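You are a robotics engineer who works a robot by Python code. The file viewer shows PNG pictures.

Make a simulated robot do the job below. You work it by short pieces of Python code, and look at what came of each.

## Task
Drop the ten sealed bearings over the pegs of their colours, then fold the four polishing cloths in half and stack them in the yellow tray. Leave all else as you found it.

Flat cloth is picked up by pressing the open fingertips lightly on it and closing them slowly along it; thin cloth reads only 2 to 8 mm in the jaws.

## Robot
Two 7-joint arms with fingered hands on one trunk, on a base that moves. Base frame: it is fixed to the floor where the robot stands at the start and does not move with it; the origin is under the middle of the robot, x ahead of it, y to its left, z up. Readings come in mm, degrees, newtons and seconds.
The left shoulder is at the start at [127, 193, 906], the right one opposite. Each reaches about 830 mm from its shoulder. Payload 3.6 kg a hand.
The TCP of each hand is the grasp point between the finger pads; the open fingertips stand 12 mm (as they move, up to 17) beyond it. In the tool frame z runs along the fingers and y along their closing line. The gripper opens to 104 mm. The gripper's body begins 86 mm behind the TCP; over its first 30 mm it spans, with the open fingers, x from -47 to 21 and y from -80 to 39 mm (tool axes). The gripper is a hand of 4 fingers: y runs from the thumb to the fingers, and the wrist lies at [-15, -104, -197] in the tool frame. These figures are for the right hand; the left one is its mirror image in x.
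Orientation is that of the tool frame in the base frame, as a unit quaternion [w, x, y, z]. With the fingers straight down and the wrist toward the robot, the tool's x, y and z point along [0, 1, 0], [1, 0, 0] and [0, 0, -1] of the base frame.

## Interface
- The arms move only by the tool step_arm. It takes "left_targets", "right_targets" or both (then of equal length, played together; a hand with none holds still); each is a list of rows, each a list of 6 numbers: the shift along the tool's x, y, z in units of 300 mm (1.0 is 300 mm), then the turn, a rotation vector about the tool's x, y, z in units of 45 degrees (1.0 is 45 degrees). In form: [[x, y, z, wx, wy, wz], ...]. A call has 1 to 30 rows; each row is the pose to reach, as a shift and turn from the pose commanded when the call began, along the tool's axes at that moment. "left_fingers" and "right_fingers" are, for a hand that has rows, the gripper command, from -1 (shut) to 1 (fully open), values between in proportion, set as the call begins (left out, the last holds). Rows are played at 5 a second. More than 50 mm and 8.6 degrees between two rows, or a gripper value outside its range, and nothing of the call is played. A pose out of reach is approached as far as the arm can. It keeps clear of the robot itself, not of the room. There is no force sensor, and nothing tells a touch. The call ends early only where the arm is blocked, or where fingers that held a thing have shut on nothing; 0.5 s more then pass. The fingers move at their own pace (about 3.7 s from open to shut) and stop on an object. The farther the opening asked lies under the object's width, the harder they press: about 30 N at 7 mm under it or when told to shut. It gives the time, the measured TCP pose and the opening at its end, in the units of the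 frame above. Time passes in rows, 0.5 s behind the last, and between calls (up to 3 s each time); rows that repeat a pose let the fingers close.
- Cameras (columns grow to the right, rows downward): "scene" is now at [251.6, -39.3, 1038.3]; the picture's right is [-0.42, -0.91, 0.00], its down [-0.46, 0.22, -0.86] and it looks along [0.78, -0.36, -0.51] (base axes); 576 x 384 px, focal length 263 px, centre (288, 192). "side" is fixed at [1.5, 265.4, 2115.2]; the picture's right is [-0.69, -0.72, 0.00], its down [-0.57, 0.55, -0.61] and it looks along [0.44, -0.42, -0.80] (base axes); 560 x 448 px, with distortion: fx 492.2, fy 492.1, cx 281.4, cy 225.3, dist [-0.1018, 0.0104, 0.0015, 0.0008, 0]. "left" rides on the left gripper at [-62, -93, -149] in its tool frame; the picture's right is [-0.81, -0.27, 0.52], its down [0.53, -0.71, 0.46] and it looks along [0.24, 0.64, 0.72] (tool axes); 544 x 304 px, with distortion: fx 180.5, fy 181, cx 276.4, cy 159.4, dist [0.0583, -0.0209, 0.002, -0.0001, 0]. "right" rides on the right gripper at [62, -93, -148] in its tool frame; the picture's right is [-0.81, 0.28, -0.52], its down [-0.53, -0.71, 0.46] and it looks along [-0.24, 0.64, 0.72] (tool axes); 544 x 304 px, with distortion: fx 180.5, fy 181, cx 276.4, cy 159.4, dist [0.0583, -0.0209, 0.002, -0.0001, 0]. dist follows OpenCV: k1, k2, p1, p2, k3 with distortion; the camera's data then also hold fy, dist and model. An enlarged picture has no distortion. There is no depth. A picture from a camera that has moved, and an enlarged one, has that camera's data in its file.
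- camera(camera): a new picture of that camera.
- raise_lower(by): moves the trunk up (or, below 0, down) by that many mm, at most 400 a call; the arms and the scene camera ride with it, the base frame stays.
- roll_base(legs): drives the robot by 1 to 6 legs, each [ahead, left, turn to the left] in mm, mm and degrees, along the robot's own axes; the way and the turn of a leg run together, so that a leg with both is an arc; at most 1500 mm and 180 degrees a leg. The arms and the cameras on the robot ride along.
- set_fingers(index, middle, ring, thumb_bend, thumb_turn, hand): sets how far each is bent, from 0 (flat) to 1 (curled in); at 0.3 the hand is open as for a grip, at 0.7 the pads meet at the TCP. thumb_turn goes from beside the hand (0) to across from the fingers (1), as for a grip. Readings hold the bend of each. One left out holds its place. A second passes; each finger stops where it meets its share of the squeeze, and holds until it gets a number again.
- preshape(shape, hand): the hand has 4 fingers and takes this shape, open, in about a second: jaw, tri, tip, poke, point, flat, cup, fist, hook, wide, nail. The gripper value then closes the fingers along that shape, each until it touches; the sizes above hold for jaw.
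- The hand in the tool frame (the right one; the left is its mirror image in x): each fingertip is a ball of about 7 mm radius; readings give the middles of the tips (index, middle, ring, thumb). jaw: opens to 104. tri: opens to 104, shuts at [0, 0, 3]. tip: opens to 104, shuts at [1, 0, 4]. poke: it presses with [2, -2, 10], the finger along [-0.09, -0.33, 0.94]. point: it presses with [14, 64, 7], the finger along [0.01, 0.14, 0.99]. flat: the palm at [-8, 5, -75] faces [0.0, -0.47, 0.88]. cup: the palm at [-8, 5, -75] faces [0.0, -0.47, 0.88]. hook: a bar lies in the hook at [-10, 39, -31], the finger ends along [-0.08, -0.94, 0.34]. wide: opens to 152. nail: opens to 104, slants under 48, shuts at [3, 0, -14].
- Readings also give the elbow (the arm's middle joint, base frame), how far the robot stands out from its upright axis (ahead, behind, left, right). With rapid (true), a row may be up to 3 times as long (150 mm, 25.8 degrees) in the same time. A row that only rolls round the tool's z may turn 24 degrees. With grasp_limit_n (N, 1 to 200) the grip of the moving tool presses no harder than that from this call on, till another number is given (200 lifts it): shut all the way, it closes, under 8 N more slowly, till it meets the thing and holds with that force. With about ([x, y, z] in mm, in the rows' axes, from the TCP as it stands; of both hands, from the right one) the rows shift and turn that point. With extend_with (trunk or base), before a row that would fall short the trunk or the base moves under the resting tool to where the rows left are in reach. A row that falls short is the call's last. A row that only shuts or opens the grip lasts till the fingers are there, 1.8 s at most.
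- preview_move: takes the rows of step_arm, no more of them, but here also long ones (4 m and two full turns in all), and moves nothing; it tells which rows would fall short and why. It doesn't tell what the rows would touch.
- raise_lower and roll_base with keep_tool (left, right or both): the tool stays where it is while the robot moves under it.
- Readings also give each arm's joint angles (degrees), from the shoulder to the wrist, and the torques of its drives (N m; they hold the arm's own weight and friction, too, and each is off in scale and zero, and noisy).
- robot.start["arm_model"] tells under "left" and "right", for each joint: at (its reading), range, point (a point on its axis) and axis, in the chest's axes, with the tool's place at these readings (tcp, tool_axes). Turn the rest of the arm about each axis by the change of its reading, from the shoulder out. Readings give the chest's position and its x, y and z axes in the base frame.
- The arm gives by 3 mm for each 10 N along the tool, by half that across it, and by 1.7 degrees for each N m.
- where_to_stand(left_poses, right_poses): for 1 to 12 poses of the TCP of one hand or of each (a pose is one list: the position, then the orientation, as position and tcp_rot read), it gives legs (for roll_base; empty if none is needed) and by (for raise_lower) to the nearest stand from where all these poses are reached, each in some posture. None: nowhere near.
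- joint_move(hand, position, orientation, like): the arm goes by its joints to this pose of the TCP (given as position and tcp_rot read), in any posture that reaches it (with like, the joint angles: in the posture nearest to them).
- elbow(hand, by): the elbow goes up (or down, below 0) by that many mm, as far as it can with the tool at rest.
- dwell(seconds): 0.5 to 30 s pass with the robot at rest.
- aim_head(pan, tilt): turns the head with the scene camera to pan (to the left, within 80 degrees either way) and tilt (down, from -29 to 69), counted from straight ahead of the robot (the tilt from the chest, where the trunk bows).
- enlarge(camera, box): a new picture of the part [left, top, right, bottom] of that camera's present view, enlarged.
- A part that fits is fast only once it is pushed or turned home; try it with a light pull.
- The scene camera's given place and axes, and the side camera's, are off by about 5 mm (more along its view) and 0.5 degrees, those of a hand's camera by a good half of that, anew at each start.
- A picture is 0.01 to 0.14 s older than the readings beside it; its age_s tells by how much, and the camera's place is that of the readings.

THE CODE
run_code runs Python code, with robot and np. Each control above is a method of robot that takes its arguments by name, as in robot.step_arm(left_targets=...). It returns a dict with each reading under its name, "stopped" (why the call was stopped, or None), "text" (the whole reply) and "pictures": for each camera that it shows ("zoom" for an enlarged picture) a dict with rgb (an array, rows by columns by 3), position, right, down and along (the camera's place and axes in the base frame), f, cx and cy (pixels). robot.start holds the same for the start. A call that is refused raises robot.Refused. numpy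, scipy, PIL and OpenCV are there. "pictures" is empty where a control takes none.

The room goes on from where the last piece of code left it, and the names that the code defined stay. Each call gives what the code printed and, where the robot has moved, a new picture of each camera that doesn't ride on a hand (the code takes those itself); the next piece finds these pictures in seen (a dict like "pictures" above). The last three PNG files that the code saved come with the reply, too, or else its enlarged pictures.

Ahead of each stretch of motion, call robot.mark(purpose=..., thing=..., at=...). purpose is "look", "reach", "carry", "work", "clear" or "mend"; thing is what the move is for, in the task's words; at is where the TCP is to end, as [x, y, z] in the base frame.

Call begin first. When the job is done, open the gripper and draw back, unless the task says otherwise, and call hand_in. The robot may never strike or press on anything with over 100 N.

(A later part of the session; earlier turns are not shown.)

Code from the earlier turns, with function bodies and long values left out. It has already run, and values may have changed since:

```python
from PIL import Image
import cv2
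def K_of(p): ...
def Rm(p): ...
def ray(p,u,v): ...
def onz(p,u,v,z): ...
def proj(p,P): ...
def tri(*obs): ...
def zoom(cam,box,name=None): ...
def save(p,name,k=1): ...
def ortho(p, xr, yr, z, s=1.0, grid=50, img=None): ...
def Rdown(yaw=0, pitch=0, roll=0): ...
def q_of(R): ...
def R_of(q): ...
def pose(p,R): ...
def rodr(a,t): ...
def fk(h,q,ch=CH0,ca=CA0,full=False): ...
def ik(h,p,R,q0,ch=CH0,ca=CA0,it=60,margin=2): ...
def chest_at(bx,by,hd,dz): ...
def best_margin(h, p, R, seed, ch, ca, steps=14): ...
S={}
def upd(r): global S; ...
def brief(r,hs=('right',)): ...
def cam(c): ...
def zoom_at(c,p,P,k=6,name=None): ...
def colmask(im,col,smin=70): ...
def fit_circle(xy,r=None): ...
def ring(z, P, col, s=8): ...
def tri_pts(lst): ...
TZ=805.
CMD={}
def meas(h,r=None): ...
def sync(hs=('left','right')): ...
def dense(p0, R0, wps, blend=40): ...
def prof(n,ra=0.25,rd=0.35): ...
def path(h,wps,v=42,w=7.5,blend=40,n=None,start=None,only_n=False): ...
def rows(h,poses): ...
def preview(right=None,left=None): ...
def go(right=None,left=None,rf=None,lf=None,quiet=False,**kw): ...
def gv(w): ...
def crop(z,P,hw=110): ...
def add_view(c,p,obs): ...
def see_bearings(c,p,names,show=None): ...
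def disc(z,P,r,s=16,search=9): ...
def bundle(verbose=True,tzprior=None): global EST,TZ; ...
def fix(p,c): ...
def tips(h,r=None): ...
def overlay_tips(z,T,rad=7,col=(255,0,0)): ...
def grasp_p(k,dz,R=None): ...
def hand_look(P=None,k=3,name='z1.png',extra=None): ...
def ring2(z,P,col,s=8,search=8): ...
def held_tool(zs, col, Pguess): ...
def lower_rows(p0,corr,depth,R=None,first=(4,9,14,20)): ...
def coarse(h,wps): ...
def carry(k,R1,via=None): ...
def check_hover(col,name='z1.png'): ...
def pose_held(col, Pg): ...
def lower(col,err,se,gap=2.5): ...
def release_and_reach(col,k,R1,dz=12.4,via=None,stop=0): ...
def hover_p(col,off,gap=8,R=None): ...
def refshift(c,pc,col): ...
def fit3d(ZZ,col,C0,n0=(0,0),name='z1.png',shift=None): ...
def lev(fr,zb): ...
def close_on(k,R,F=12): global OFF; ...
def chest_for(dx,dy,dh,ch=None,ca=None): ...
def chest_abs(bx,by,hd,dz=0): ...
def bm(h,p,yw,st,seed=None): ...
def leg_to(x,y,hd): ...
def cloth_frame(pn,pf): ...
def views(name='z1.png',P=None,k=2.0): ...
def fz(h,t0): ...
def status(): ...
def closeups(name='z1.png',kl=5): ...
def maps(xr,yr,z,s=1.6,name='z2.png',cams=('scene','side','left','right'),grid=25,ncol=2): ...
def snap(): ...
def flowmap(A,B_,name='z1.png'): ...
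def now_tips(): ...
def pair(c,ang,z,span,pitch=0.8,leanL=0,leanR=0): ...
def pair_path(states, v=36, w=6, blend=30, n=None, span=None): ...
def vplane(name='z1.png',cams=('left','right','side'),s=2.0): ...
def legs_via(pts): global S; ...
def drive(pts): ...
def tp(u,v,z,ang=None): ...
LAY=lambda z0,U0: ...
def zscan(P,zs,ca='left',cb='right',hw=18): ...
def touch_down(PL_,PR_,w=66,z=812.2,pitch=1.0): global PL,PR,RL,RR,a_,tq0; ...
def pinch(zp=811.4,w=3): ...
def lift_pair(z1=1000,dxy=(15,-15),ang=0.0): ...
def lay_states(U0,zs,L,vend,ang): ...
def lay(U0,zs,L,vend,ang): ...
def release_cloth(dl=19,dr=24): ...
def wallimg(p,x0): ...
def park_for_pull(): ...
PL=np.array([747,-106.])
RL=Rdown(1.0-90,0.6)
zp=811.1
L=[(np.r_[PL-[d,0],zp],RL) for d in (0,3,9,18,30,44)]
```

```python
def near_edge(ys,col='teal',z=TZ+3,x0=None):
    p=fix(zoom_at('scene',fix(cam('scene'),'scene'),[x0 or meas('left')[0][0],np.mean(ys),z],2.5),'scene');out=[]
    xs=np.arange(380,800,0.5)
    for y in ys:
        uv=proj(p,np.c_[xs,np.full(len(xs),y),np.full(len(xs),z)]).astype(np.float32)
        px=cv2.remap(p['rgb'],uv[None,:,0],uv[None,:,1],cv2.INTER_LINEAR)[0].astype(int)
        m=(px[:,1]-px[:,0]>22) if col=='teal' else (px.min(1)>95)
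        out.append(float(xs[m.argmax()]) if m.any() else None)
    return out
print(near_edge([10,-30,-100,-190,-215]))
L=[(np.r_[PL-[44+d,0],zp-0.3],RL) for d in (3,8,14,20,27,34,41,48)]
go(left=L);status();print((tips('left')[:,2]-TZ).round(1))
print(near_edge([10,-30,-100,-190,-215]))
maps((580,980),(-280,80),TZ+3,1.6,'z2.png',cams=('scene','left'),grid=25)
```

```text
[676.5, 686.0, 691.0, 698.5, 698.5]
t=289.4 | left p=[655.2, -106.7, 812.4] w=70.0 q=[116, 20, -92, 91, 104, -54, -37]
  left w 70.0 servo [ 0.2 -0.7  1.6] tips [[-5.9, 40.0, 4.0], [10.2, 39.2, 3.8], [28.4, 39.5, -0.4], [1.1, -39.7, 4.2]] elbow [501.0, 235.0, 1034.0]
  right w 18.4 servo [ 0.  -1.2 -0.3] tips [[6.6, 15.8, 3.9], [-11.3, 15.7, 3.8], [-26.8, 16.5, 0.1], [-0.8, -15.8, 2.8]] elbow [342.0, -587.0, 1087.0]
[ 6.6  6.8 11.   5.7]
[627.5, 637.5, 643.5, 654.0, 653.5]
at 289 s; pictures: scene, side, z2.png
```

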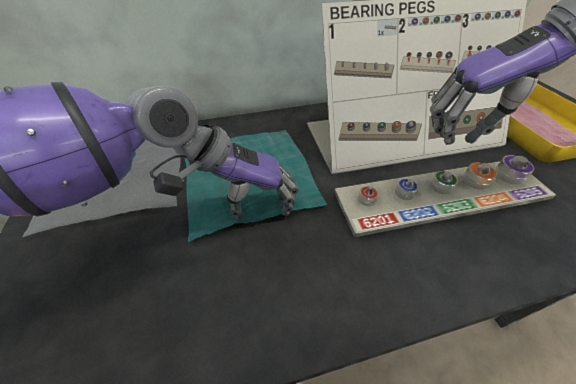

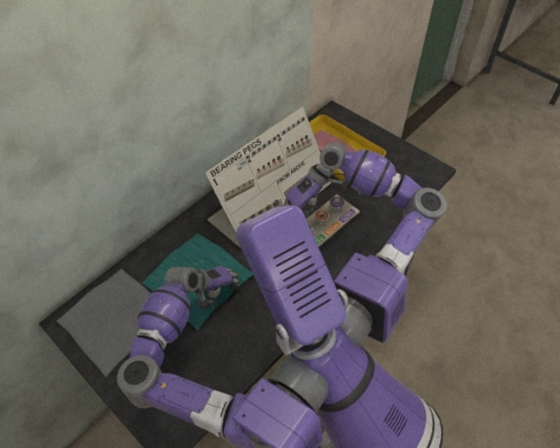

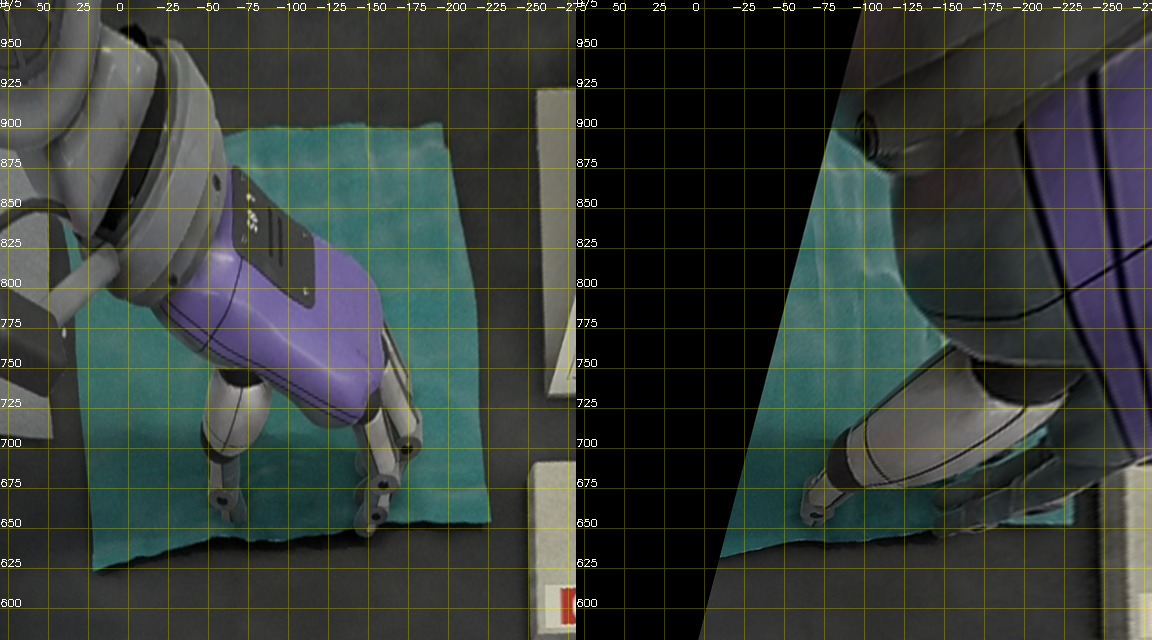

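```python
RL1=Rdown(-3.5-90,0.5)
L=path('left',[(np.array([590,-108,810.9]),RL1),(np.array([500,-108,811.0]),RL1)],v=13,w=1.2)
go(left=L);status();print((tips('left')[:,2]-TZ).round(1))
maps((440,800),(-280,80),TZ+3,1.8,'z2.png',cams=('scene','side','left','right'),grid=25)
```

```text
t=293.2 | STOPPED: stopped in row 15 (left hand): the held thing left the tool; the commanded pose is now the measured one | left p=[502.3, -109.4, 811.6] w=70.8 q=[118, 29, -98, 125, 86, -47, -10]
!! time_s: 293.2
left_position: [502.3, -109.4, 811.6]
left_tcp_rot: [0.004, 1.0, -0.031, 0.0]
left_width: 70.8
left_shape: jaw
left_bend: [0.45, 0.45, 0.45, 0.4, 0.98]
left_fingertips: [[-5.9, 40.0, 4.0], [10.2, 40.3, 4.0], [28.4, 39.5, -0.4], [-1.5, -48.6, 2.1]]
left_joint angles: [118.2, 29.2, -97.8, 125.3, 85.8, -47.3, -10.0]
left_joint torques: [11.75, 0.44, 8.54, 1.08, 0.05, 0.83, 0.03]
left_elbow: [477.0, 279.0, 1042.0]
right_position: [629.4, -406.3, 950.4]
right_tcp_rot: [0.002, 0.131, 0.991, 0.007]
right_width: 18.4
right_shape: jaw
right_bend: [0.63, 0.63, 0.64, 0.63, 1.0]
right_fingertips: [[6.6, 15.8, 3.9], [-11.3, 15.7, 3.8], [-26.8, 16.5, 0.1], [-0.8, -15.8, 2.8]]
right_joint angles: [115.2, 96.9, -69.0, 106.4, 124.9, -78.7, -54.2]
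right_joint torques: [5.55, 2.03, 6.85, -0.56, 0.58, 0.37, 0.01]
right_elbow: [342.0, -587.0, 1087.0]
left joints allow a turn about the tool's z of: [180.0, -150.0]
trunk travel left (down, up): [-305.0, 231.0]
robot x, y, heading: [171.1, -108.3, 10.6]
stands out: [450.0, 280.0, 380.0, 600.0]
chest position: [240.3, -91.5, 1086.2]
chest axes: [[0.8144, 0.1542, -0.5594], [-0.186, 0.9825, 0.0], [0.5496, 0.1041, 0.8289]]
head pan, tilt: [-22.0, 47.9]
stopped in row 15 (left hand): the held thing left the tool; the commanded pose is now the measured one
Traceback (most recent call last):
  File "code94", line 4, in <module>
    go(left=L);status();print((tips('left')[:,2]-TZ).round(1))
    ~~^^^^^^^^
  File "code12", line 68, in go
    print('!!',r['text']);sync(hs);raise RuntimeError('move stopped')
                                   ^^^^^^^^^^^^^^^^^^^^^^^^^^^^^^^^^^
RuntimeError: move stopped
at 293 s; pictures: scene, side
```

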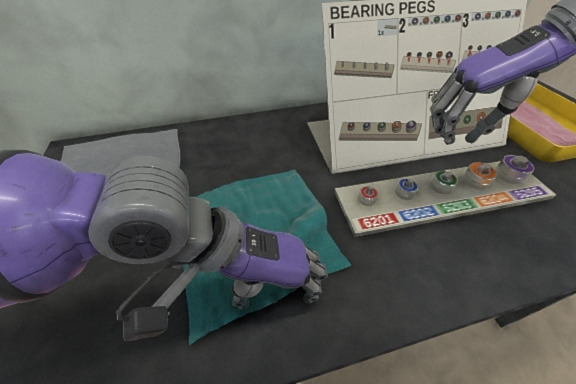

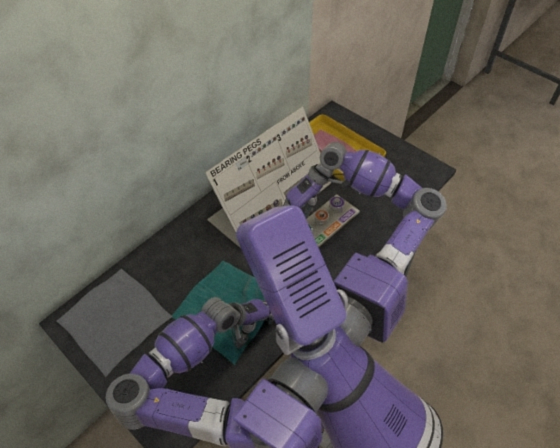

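```python
maps((430,830),(-280,80),TZ+3,1.8,'z2.png',cams=('scene','side','left','right'),grid=25)
```

```text
at 293 s; pictures: z2.png
```

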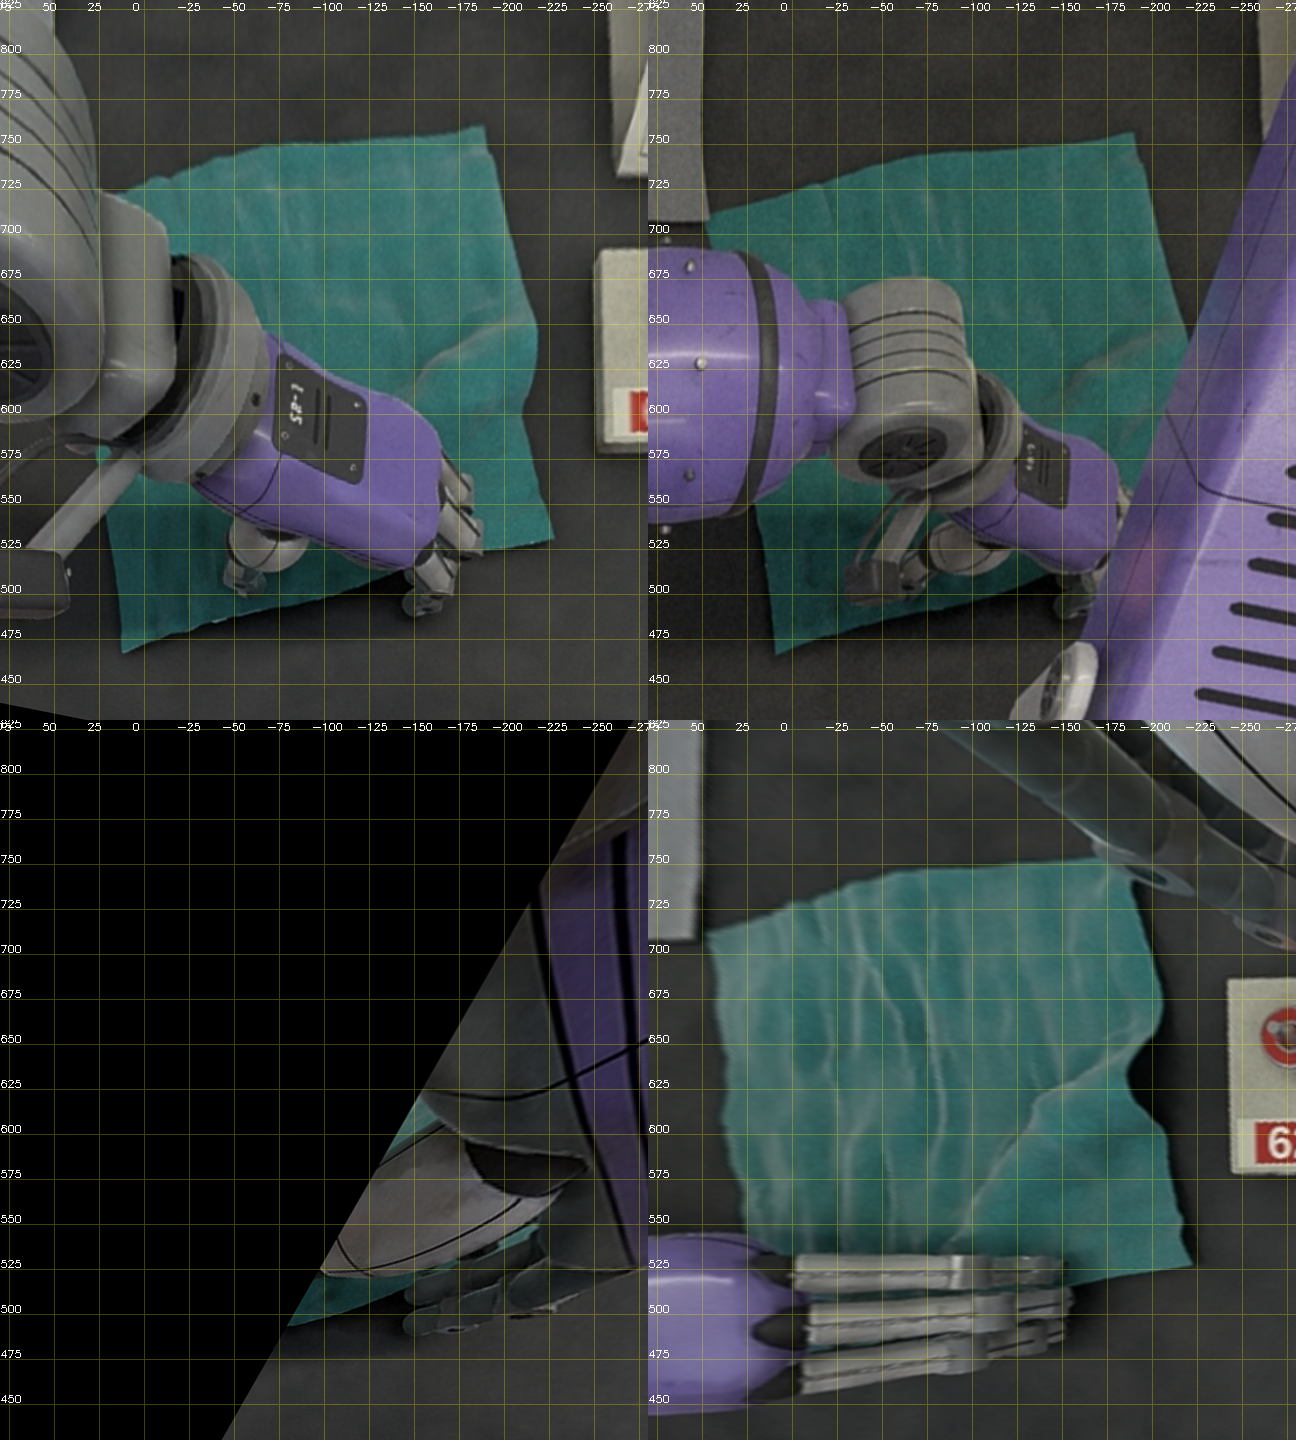

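```python
status()
```

```text
  left w 70.8 servo [0. 0. 0.] tips [[-5.9, 40.0, 4.0], [10.2, 40.3, 4.0], [28.4, 39.5, -0.4], [-1.5, -48.6, 2.1]] elbow [477.0, 279.0, 1042.0]
  right w 18.4 servo [ 0.  -1.1 -0.3] tips [[6.6, 15.8, 3.9], [-11.3, 15.7, 3.8], [-26.8, 16.5, 0.1], [-0.8, -15.8, 2.8]] elbow [342.0, -587.0, 1087.0]
at 293 s; pictures: none, as the robot has not moved
```

```python
maps((430,830),(-280,120),TZ+2,s=1.6,name='z2.png',cams=('scene','side'))
Image.fromarray(cam('scene')['rgb']).resize((1152,768)).save('z1.png')
print(S.keys())
```

```text
dict_keys(['stopped', 'text', 'time_s', 'left_position', 'left_tcp_rot', 'left_width', 'left_shape', 'left_bend', 'left_fingertips', 'left_joint angles', 'left_joint torques', 'left_elbow', 'right_position', 'right_tcp_rot', 'right_width', 'right_shape', 'right_bend', 'right_fingertips', 'right_joint angles', 'right_joint torques', 'right_elbow', "left joints allow a turn about the tool's z of", 'trunk travel left (down, up)', 'robot x, y, heading', 'stands out', 'chest position', 'chest axes', 'head pan, tilt', 'stopped in row 15 (left hand)', 'pictures'])
at 293 s; pictures: z2.png, z1.png
```

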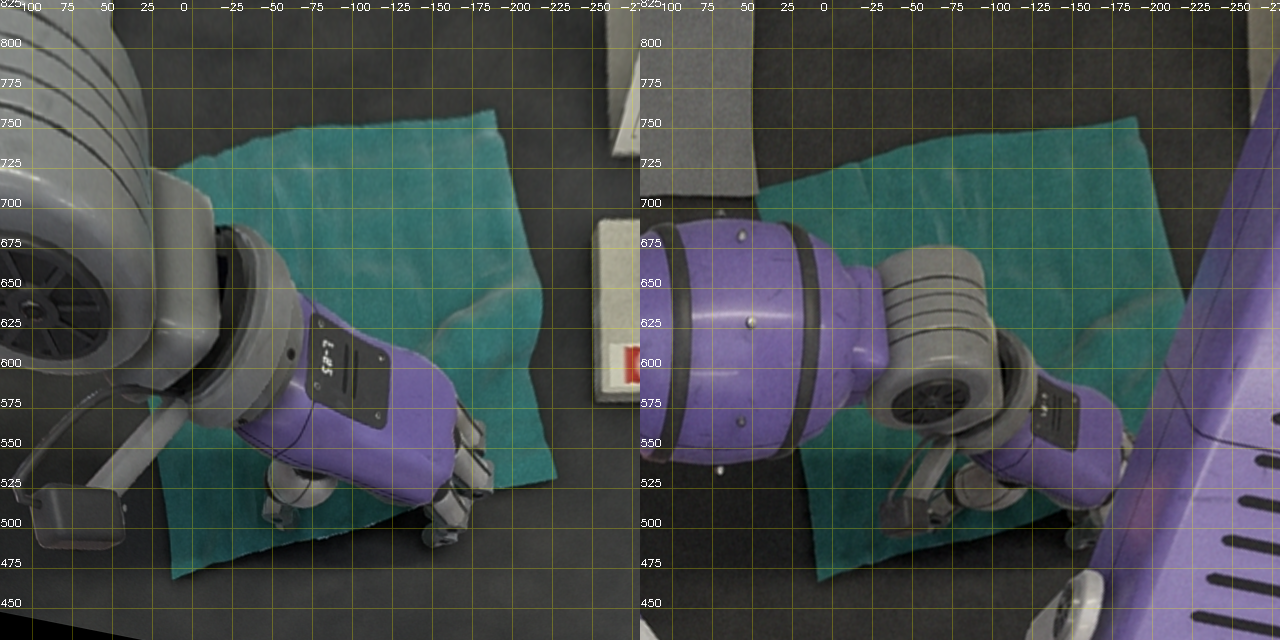

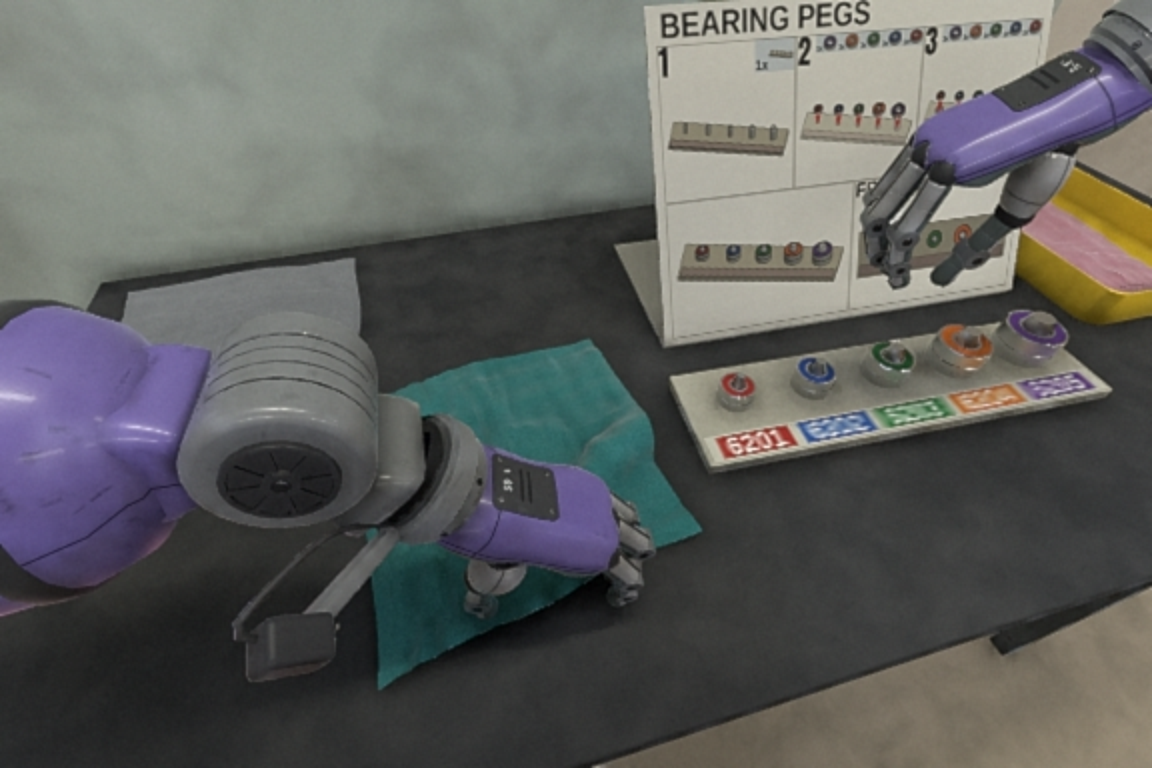

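```python
PL=np.array([529.,-109.]);PR=np.array([720.,-72.]);a_=cloth_frame(PL,PR);RL=Rdown(a_-90,0.65);RR=Rdown(a_+90,0.65)
print(a_)
pl,Rl=CMD['left']
wl=[(np.r_[pl[:2],830],Rl),(np.r_[PL,834],RL),(np.r_[PL,820],RL)]
wr=[(np.r_[PR+[-25,-70],900],Rdown(a_+85,0.65)),(np.r_[PR,850],RR),(np.r_[PR,820],RR)]
n=max(path('left',wl,v=30,only_n=True),path('right',wr,v=40,only_n=True),7)
z=812.2
L=path('left',wl,v=30,blend=10,n=n)+[(np.r_[PL,815],RL),(np.r_[PL,z],RL)];R_=path('right',wr,v=40,blend=25,n=n)+[(np.r_[PR,815],RR),(np.r_[PR,z],RR)]
print(n,[l[0].round(1).tolist() for l in L])
r=preview(left=L,right=R_);print(r['text'][:600])
```

```text
10.963389646329635
13 [[502.3, -109.4, 814.9], [502.3, -109.4, 820.3], [504.3, -109.4, 827.3], [507.1, -109.3, 829.8], [510.2, -109.3, 831.1], [514.1, -109.2, 831.8], [518.3, -109.2, 832.4], [521.9, -109.1, 832.7], [524.4, -109.1, 832.3], [527.0, -109.0, 830.6], [528.9, -109.0, 825.6], [529.0, -109.0, 822.0], [529.0, -109.0, 820.0], [529.0, -109.0, 815.0], [529.0, -109.0, 812.2]]
every row is in reach
left fingertips at the last pose, as now bent (base frame): [[531.0, -150.0, 809.0], [548.0, -146.0, 809.0], [565.0, -143.0, 813.0], [518.0, -61.0, 810.0]]
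right fingertips at the last pose, as now bent (base frame): [[711.0, -58.0, 808.0], [727.0, -55.0, 808.0], [743.0, -52.0, 812.0], [723.0, -89.0, 809.0]]
every row is in reach
left fingertips at the last pose, as now bent (base frame): [[531.0, -150.0, 809.0], [548.0, -146.0, 809.0], [565.0, -143.0, 813.0], [518.0, -61.0, 810.0]]
right fingertips at the last pose, as now bent (base frame): [[711.0, -58.0, 808.0], [727.0, -55.0, 808.0], [743.0, -52.0, 812.0], [723.0, -89.0, 809.0]]
at 293 s; pictures: scene, side
```

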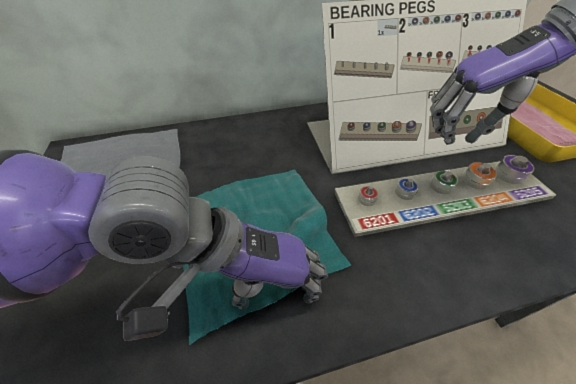

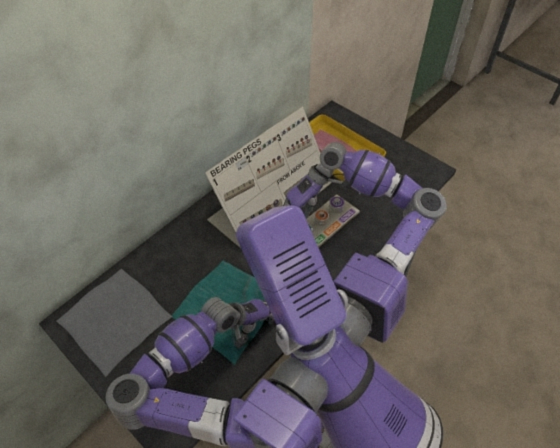

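```python
robot.mark(purpose="reach",thing="teal polishing cloth",at=[float(PR[0]),float(PR[1]),812.2])
go(left=L,right=R_,lf=gv(66),rf=gv(66),grasp_limit_n=200);status()
for h in ('left','right'): print('  ',h,'tip heights',(tips(h)[:,2]-TZ).round(1), tips(h)[:,:2].round().tolist())
maps((430,830),(-280,120),TZ+2,s=1.3,name='z2.png')
```

```text
t=296.7 | left p=[529.2, -108.9, 812.2] w=65.2 q=[119, 30, -98, 125, 75, -47, 9] | right p=[719.2, -72.3, 812.6] w=65.6 q=[108, 38, -77, 86, 106, -66, -50]
  left w 65.2 servo [0.2 0.1 0. ] tips [[-5.9, 40.0, 4.0], [10.2, 40.3, 4.0], [28.4, 39.5, -0.4], [0.2, -41.4, 3.1]] elbow [475.0, 281.0, 1044.0]
  right w 65.6 servo [-0.8 -0.3  0.4] tips [[5.7, 40.4, 4.2], [-10.6, 40.0, 3.8], [-27.7, 39.9, 0.1], [-0.2, -40.8, 2.8]] elbow [574.0, -399.0, 1007.0]
   left tip heights [ 6.5  6.4 10.8  6.6] [[531.0, -149.0], [547.0, -147.0], [564.0, -142.0], [522.0, -68.0]]
   right tip heights [ 6.9  7.2 10.8  7.1] [[706.0, -34.0], [722.0, -31.0], [739.0, -28.0], [727.0, -112.0]]
at 297 s; pictures: scene, side, z2.png
```

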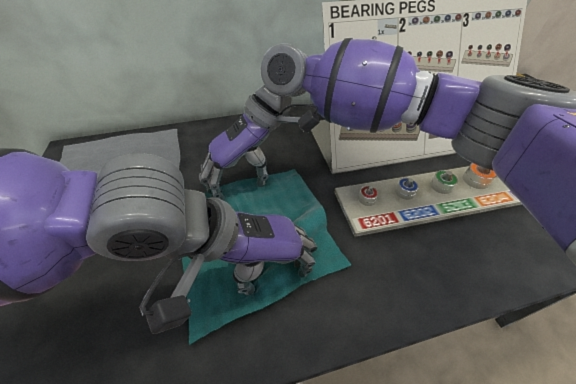

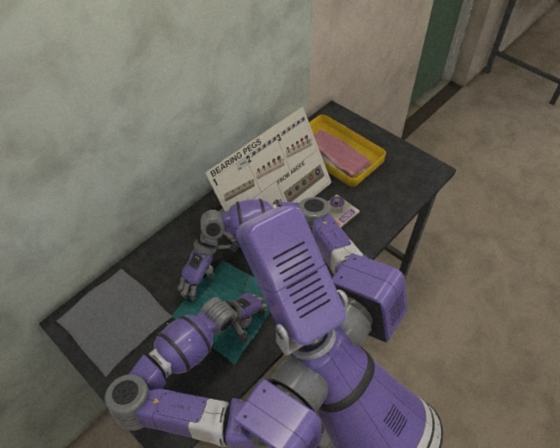

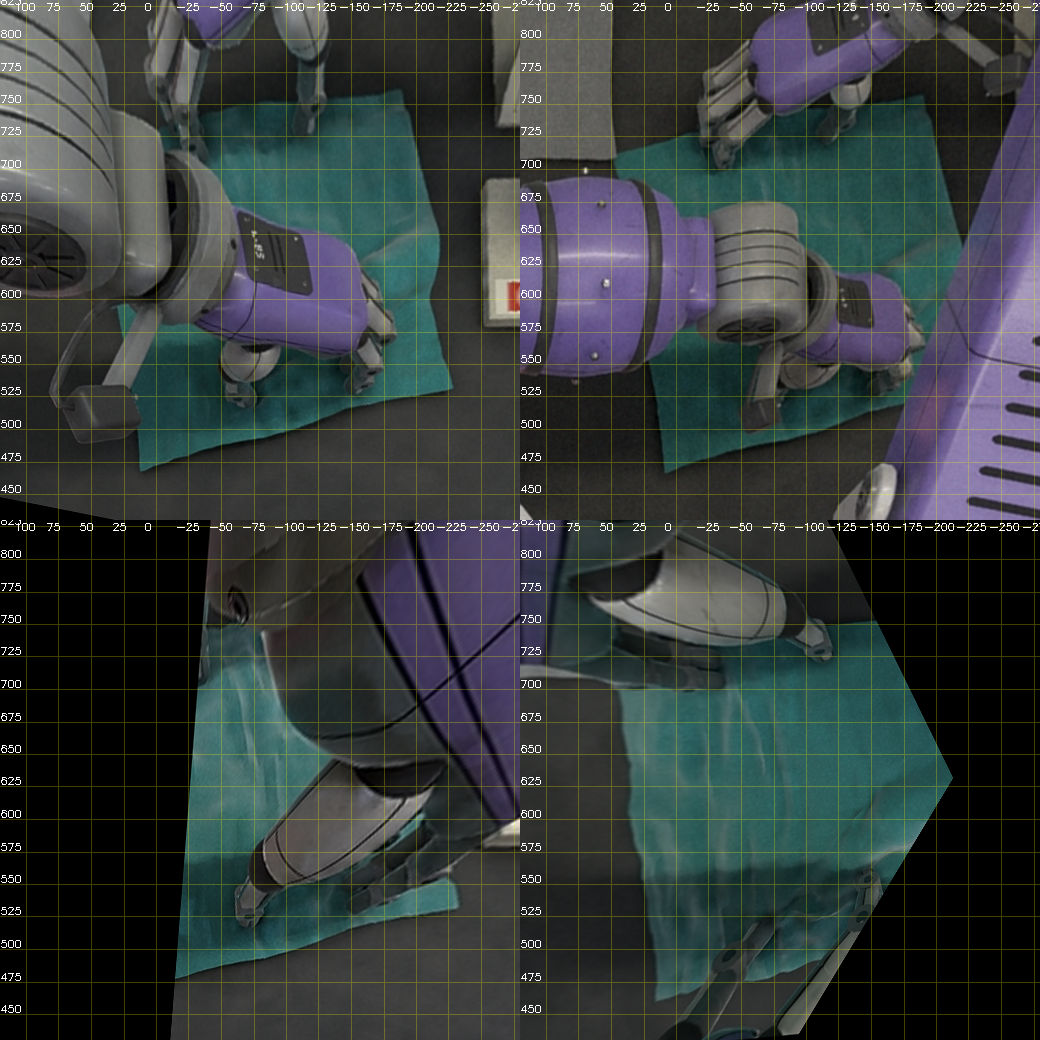

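```python
robot.mark(purpose="reach",thing="teal polishing cloth",at=[float(PR[0]),float(PR[1]),812.6])
pinch(811.3,3)
maps((430,830),(-280,120),TZ+2,s=1.3,name='z2.png')
closeups('z1.png')
```

```text
t=301.7 | left p=[529.1, -108.9, 812.9] w=0.0 q=[119, 30, -98, 126, 75, -47, 9] | right p=[719.1, -72.9, 813.5] w=0.0 q=[108, 39, -77, 86, 106, -66, -50]
  left w 0.0 servo [0.1 0.1 0.2] tips [[-6.1, 6.3, 3.9], [11.1, 5.4, 3.9], [28.0, 0.2, 0.1], [-0.2, -10.1, 3.3]] elbow [475.0, 281.0, 1044.0]
  right w 0.0 servo [-0.9 -0.9  0.8] tips [[7.3, 1.0, 4.1], [-11.2, 1.9, 4.3], [-26.2, -0.2, 0.8], [0.6, -15.3, 4.2]] elbow [573.0, -400.0, 1007.0]
at 302 s; pictures: scene, side, z2.png, z1.png
```

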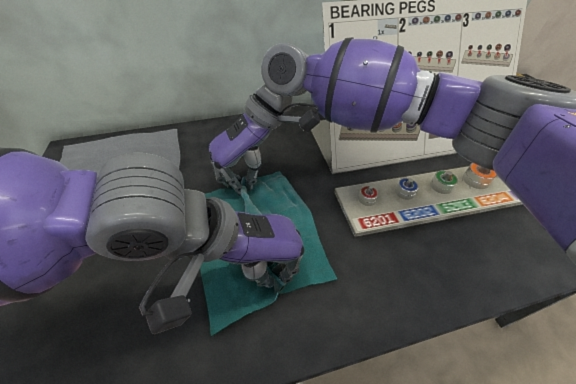

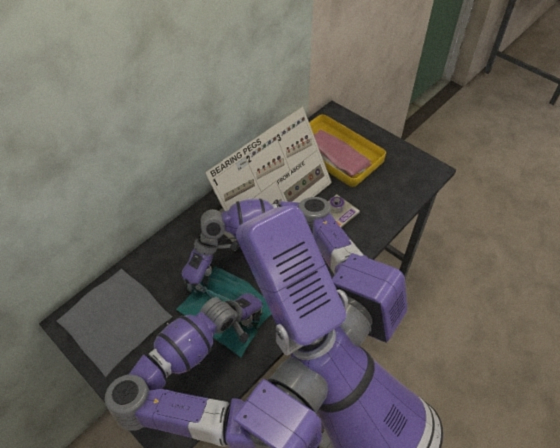

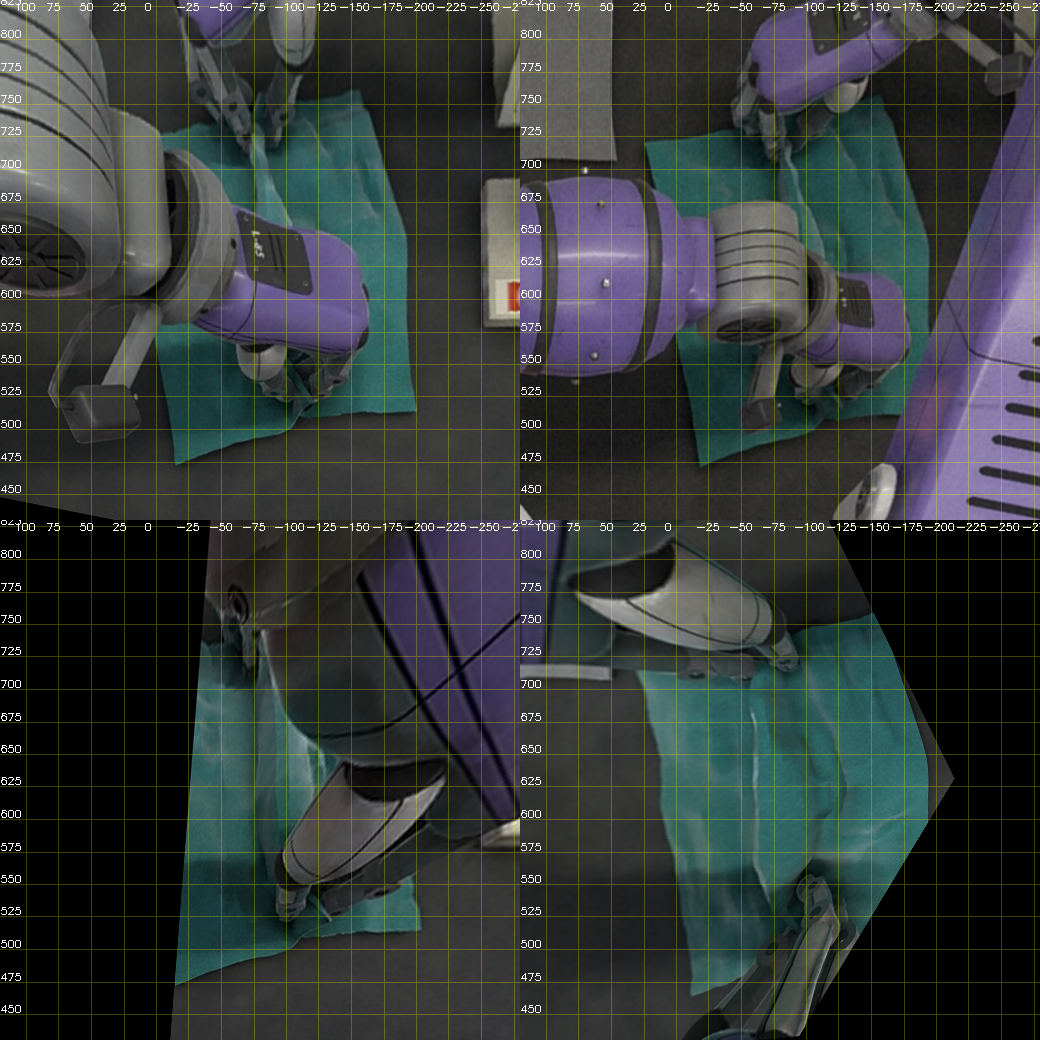

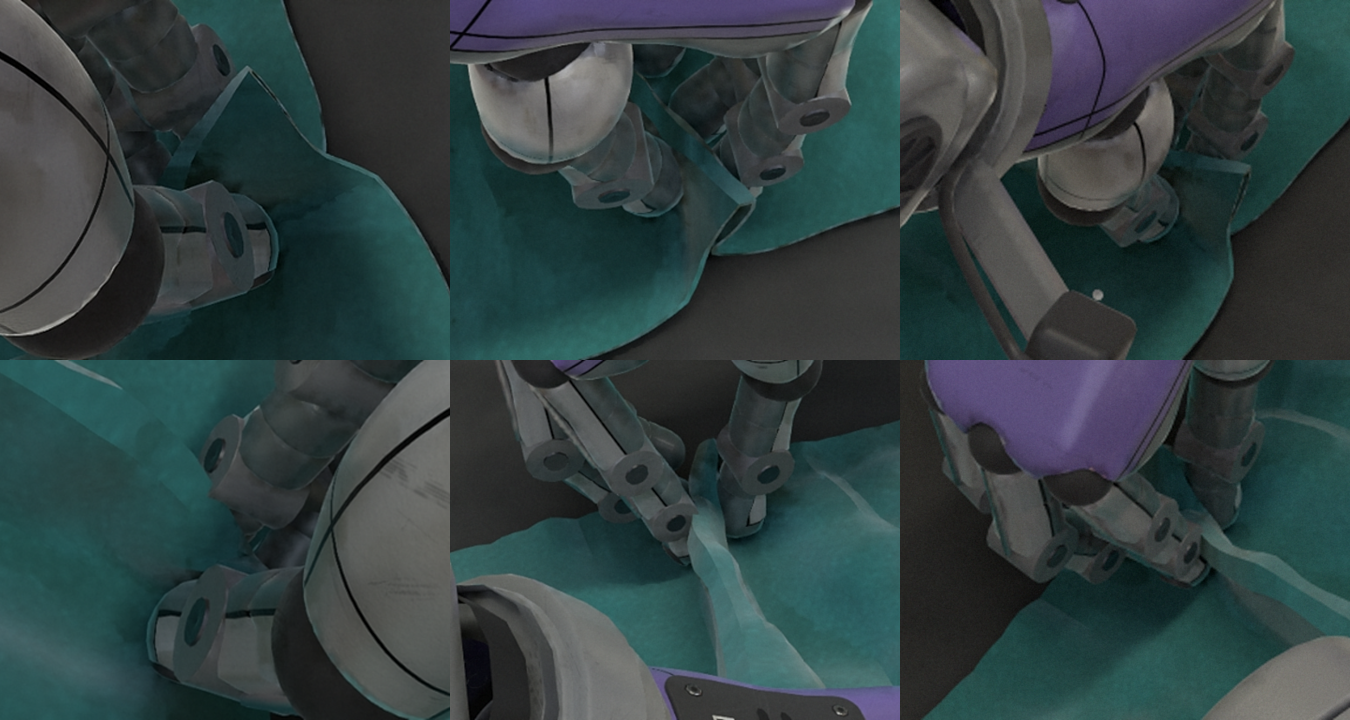

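```python
def lift2(z1=1000,dxy=(15,-15),ang=0.0):
    pl,Rl=CMD['left'];pr,Rr=CMD['right'];c=(pl+pr)/2;a0=cloth_frame(pl[:2],pr[:2])
    pre=[(np.r_[pl[:2],z],Rl) for z in (816,823,835)];pre_r=[(np.r_[pr[:2],z],Rr) for z in (816,823,835)]
    keep=dict(CMD);CMD['left']=pre[-1];CMD['right']=pre_r[-1]
    pp=pair_path([(c[0],c[1],920,a0),(c[0]+dxy[0],c[1]+dxy[1],z1,ang)],v=26);CMD.update(keep)
    return dict(left=pre+pp['left'],right=pre_r+pp['right'])
pp=lift2(1000,(15,-40),0.0)
r=preview(**pp)
assert 'every row' in r['text']
robot.mark(purpose="work",thing="teal polishing cloth (fold in half)",at=[float(x) for x in pp['right'][-1][0]])
go(**pp);status()
views('z1.png')
```

```text
every row is in reach
left fingertips at the last pose, as now bent (base frame): [[537.0, -137.0, 996.0], [554.0, -136.0, 996.0], [571.0, -131.0, 1000.0], [543.0, -121.0, 997.0]]
right fingertips at the last pose, as now bent (base frame): [[730.0, -131.0, 996.0], [748.0, -130.0, 996.0], [764.0, -132.0, 999.0], [736.0, -146.0, 996.0]]
t=304.7 | left p=[542.6, -131.2, 1000.5] w=0.0 q=[134, 23, -78, 113, 111, -64, -9] | right p=[736.3, -131.6, 1000.1] w=0.0 q=[126, 46, -70, 87, 113, -80, -36]
  left w 0.0 servo [ 0.4 -0.7  0.5] tips [[-6.1, 6.3, 3.9], [11.1, 5.4, 3.9], [28.0, 0.2, 0.1], [-0.2, -10.1, 3.3]] elbow [490.0, 248.9, 1133.0]
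  right w 0.0 servo [-0.5 -1.1  0.1] tips [[7.3, 1.0, 4.1], [-10.7, 1.2, 4.0], [-26.2, -0.2, 0.8], [1.2, -14.8, 2.7]] elbow [564.0, -433.0, 1093.0]
at 306 s; pictures: scene, side, z1.png
```

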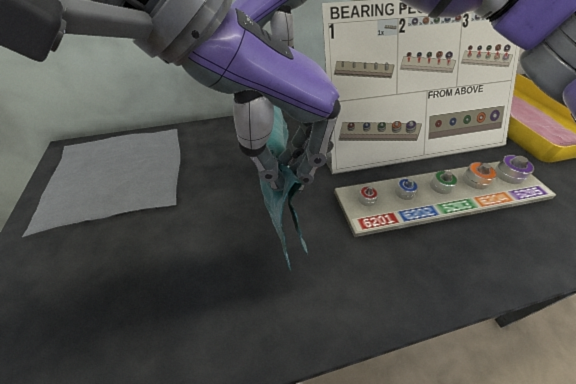

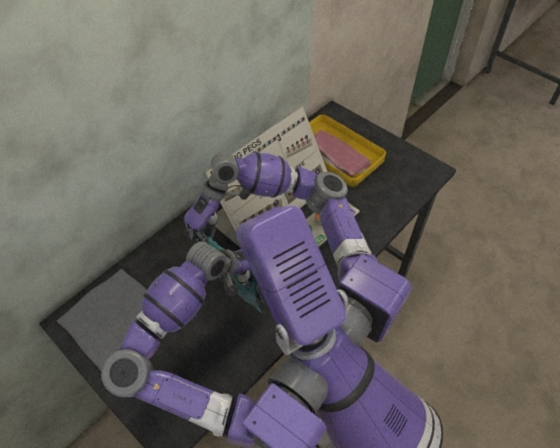

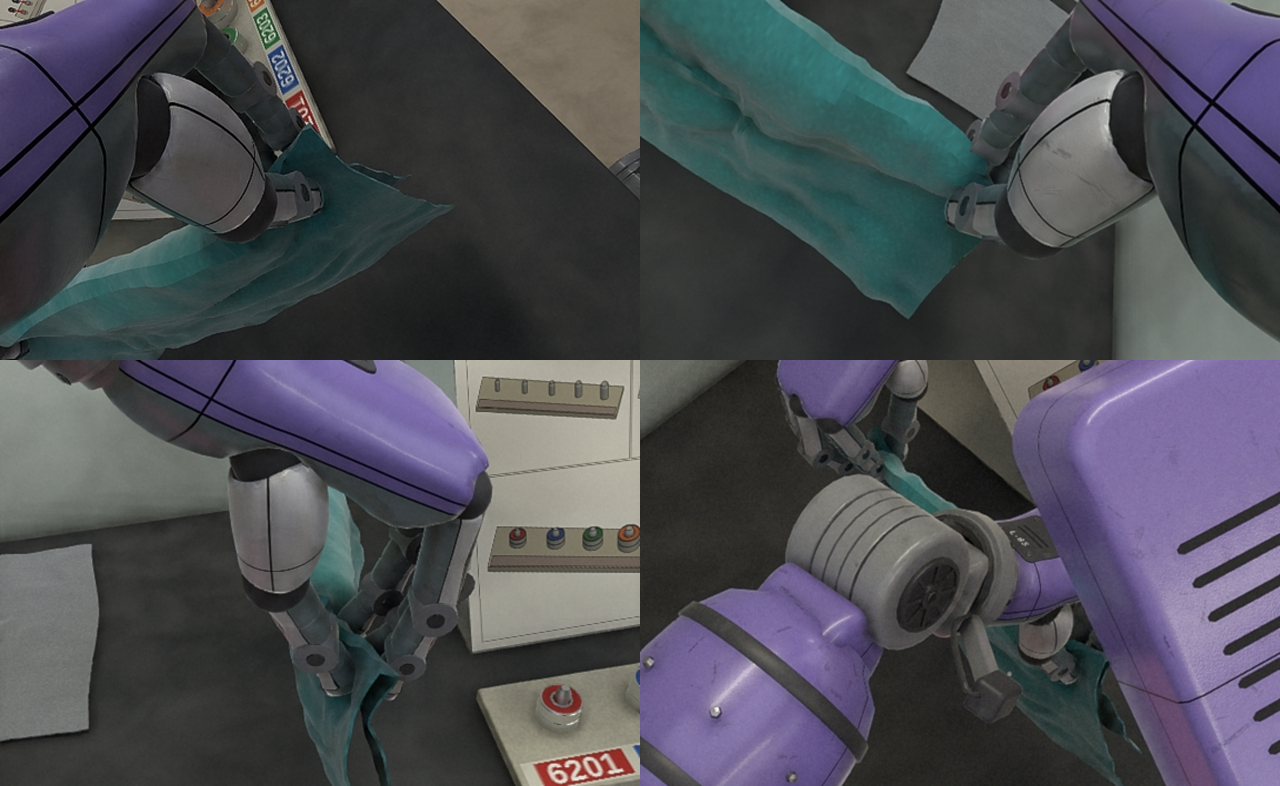

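```python
robot.mark(purpose="carry",thing="teal polishing cloth",at=[867.,-795.,1000.])
drive([(95,-730,12),(304,-780,12)])
status()
views('z1.png')
maps((640,1030),(-980,-640),812,s=1.5,name='z2.png',cams=('scene','side'))
```

```text
t=313.5 | left p=[676.1, -785.9, 1000.2] w=0.0 q=[134, 23, -78, 113, 111, -64, -9] | right p=[869.6, -782.1, 1000.3] w=0.0 q=[126, 45, -70, 87, 113, -80, -36]
  base [305.0, -766.1, 11.9]
  left w 0.0 servo [0. 0. 0.] tips [[-6.1, 6.3, 3.9], [11.1, 5.4, 3.9], [28.0, 0.2, 0.1], [-0.2, -10.1, 3.3]] elbow [615.0, -407.0, 1133.0]
  right w 0.0 servo [0. 0. 0.] tips [[7.3, 1.0, 4.1], [-10.7, 1.2, 4.0], [-26.2, -0.2, 0.8], [1.2, -14.8, 2.7]] elbow [705.0, -1087.0, 1093.0]
at 315 s; pictures: scene, side, z1.png, z2.png
```

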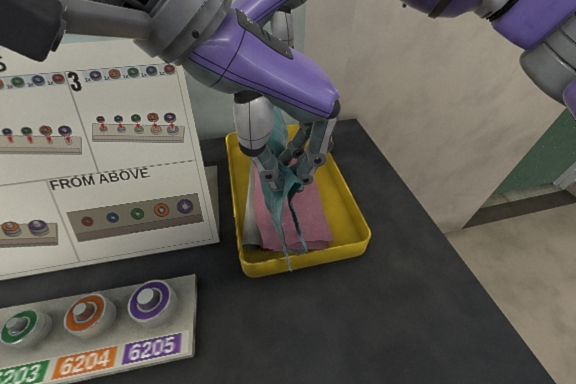

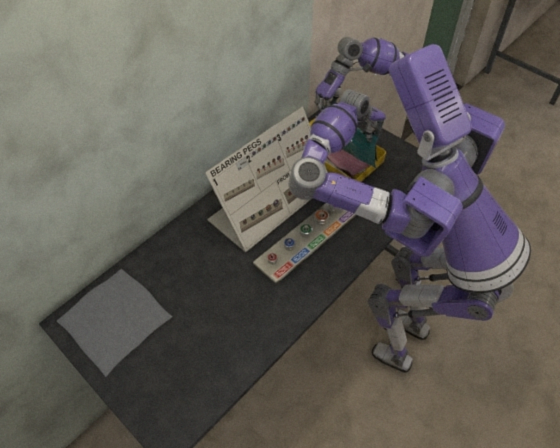

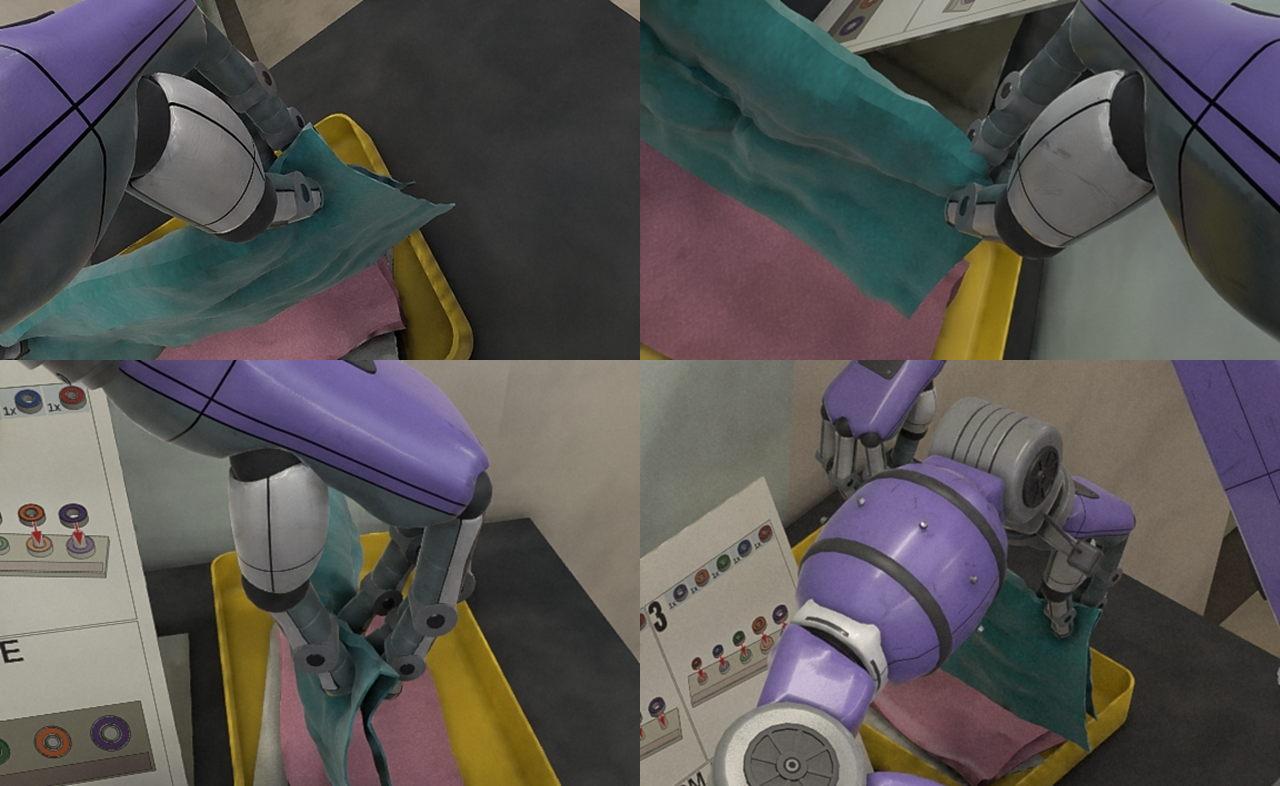

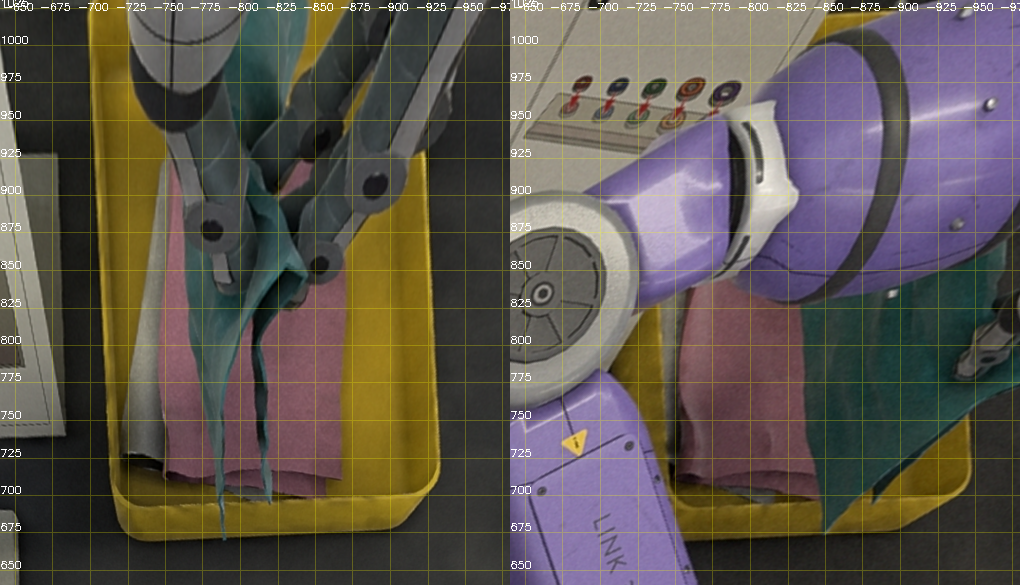

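```python
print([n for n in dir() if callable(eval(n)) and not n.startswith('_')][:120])
def tri2(obs):
    A=np.zeros((3,3));b=np.zeros(3)
    for c,P in obs:
        c=np.array(c,float);d=np.array(P,float)-c;d/=np.linalg.norm(d);M=np.eye(3)-np.outer(d,d);A+=M;b+=M@c
    return np.linalg.solve(A,b)
cs=fix(cam('scene'),'scene')['position'];cd=fix(cam('side'),'side')['position']
print('near-left',tri2([(cs,(671,-788,812)),(cd,(675,-849,812))]).round())
print('near-right',tri2([(cs,(696,-819,812)),(cd,(696,-881,812))]).round())
# vertical-plane maps from hand cameras
def vmap(p,y,xr,zr,s=2.0):
    xs=np.arange(xr[0],xr[1],1/s);zs=np.arange(zr[1],zr[0],-1/s);X,Z=np.meshgrid(xs,zs)
    uv=proj(p,np.c_[X.ravel(),np.full(X.size,y),Z.ravel()]).astype(np.float32)
    im=cv2.remap(p['rgb'],uv[:,0].reshape(X.shape),uv[:,1].reshape(X.shape),cv2.INTER_LINEAR)
    for x in range(int(np.ceil(xr[0]/25)*25),xr[1],25):
        u=int((x-xr[0])*s);cv2.line(im,(u,0),(u,im.shape[0]),(150,150,0),1);cv2.putText(im,str(x),(u+1,10),0,0.35,(255,255,255),1)
    for z in range(int(np.ceil(zr[0]/25)*25),zr[1],25):
        v=int((zr[1]-z)*s);cv2.line(im,(0,v),(im.shape[1],v),(150,150,0),1);cv2.putText(im,str(z),(1,v-2),0,0.35,(255,255,255),1)
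    return im
a=vmap(fix(cam('left'),'left'),-779,(600,940),(860,1030));b=vmap(fix(cam('right'),'right'),-795,(600,940),(860,1030))
Image.fromarray(np.vstack([a,b])).save('z1.png')
```

```text
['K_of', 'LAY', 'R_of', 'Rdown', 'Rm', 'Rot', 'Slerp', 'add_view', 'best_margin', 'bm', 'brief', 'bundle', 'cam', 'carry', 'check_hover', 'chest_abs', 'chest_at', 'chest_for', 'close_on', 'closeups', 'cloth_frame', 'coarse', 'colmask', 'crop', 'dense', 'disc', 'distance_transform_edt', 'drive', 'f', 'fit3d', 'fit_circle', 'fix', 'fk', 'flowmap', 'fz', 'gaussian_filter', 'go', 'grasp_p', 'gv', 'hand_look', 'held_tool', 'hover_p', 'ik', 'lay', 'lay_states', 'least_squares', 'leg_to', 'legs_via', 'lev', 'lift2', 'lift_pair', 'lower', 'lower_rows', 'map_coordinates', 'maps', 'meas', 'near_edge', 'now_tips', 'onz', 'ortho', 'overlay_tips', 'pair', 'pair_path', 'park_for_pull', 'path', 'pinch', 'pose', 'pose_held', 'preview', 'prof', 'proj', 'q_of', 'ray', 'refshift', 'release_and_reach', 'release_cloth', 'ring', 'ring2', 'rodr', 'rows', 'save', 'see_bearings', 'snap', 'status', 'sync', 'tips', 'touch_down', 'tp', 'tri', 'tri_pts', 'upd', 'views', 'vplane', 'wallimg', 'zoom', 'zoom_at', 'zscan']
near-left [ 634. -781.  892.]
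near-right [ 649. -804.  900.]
at 315 s; pictures: z1.png
```

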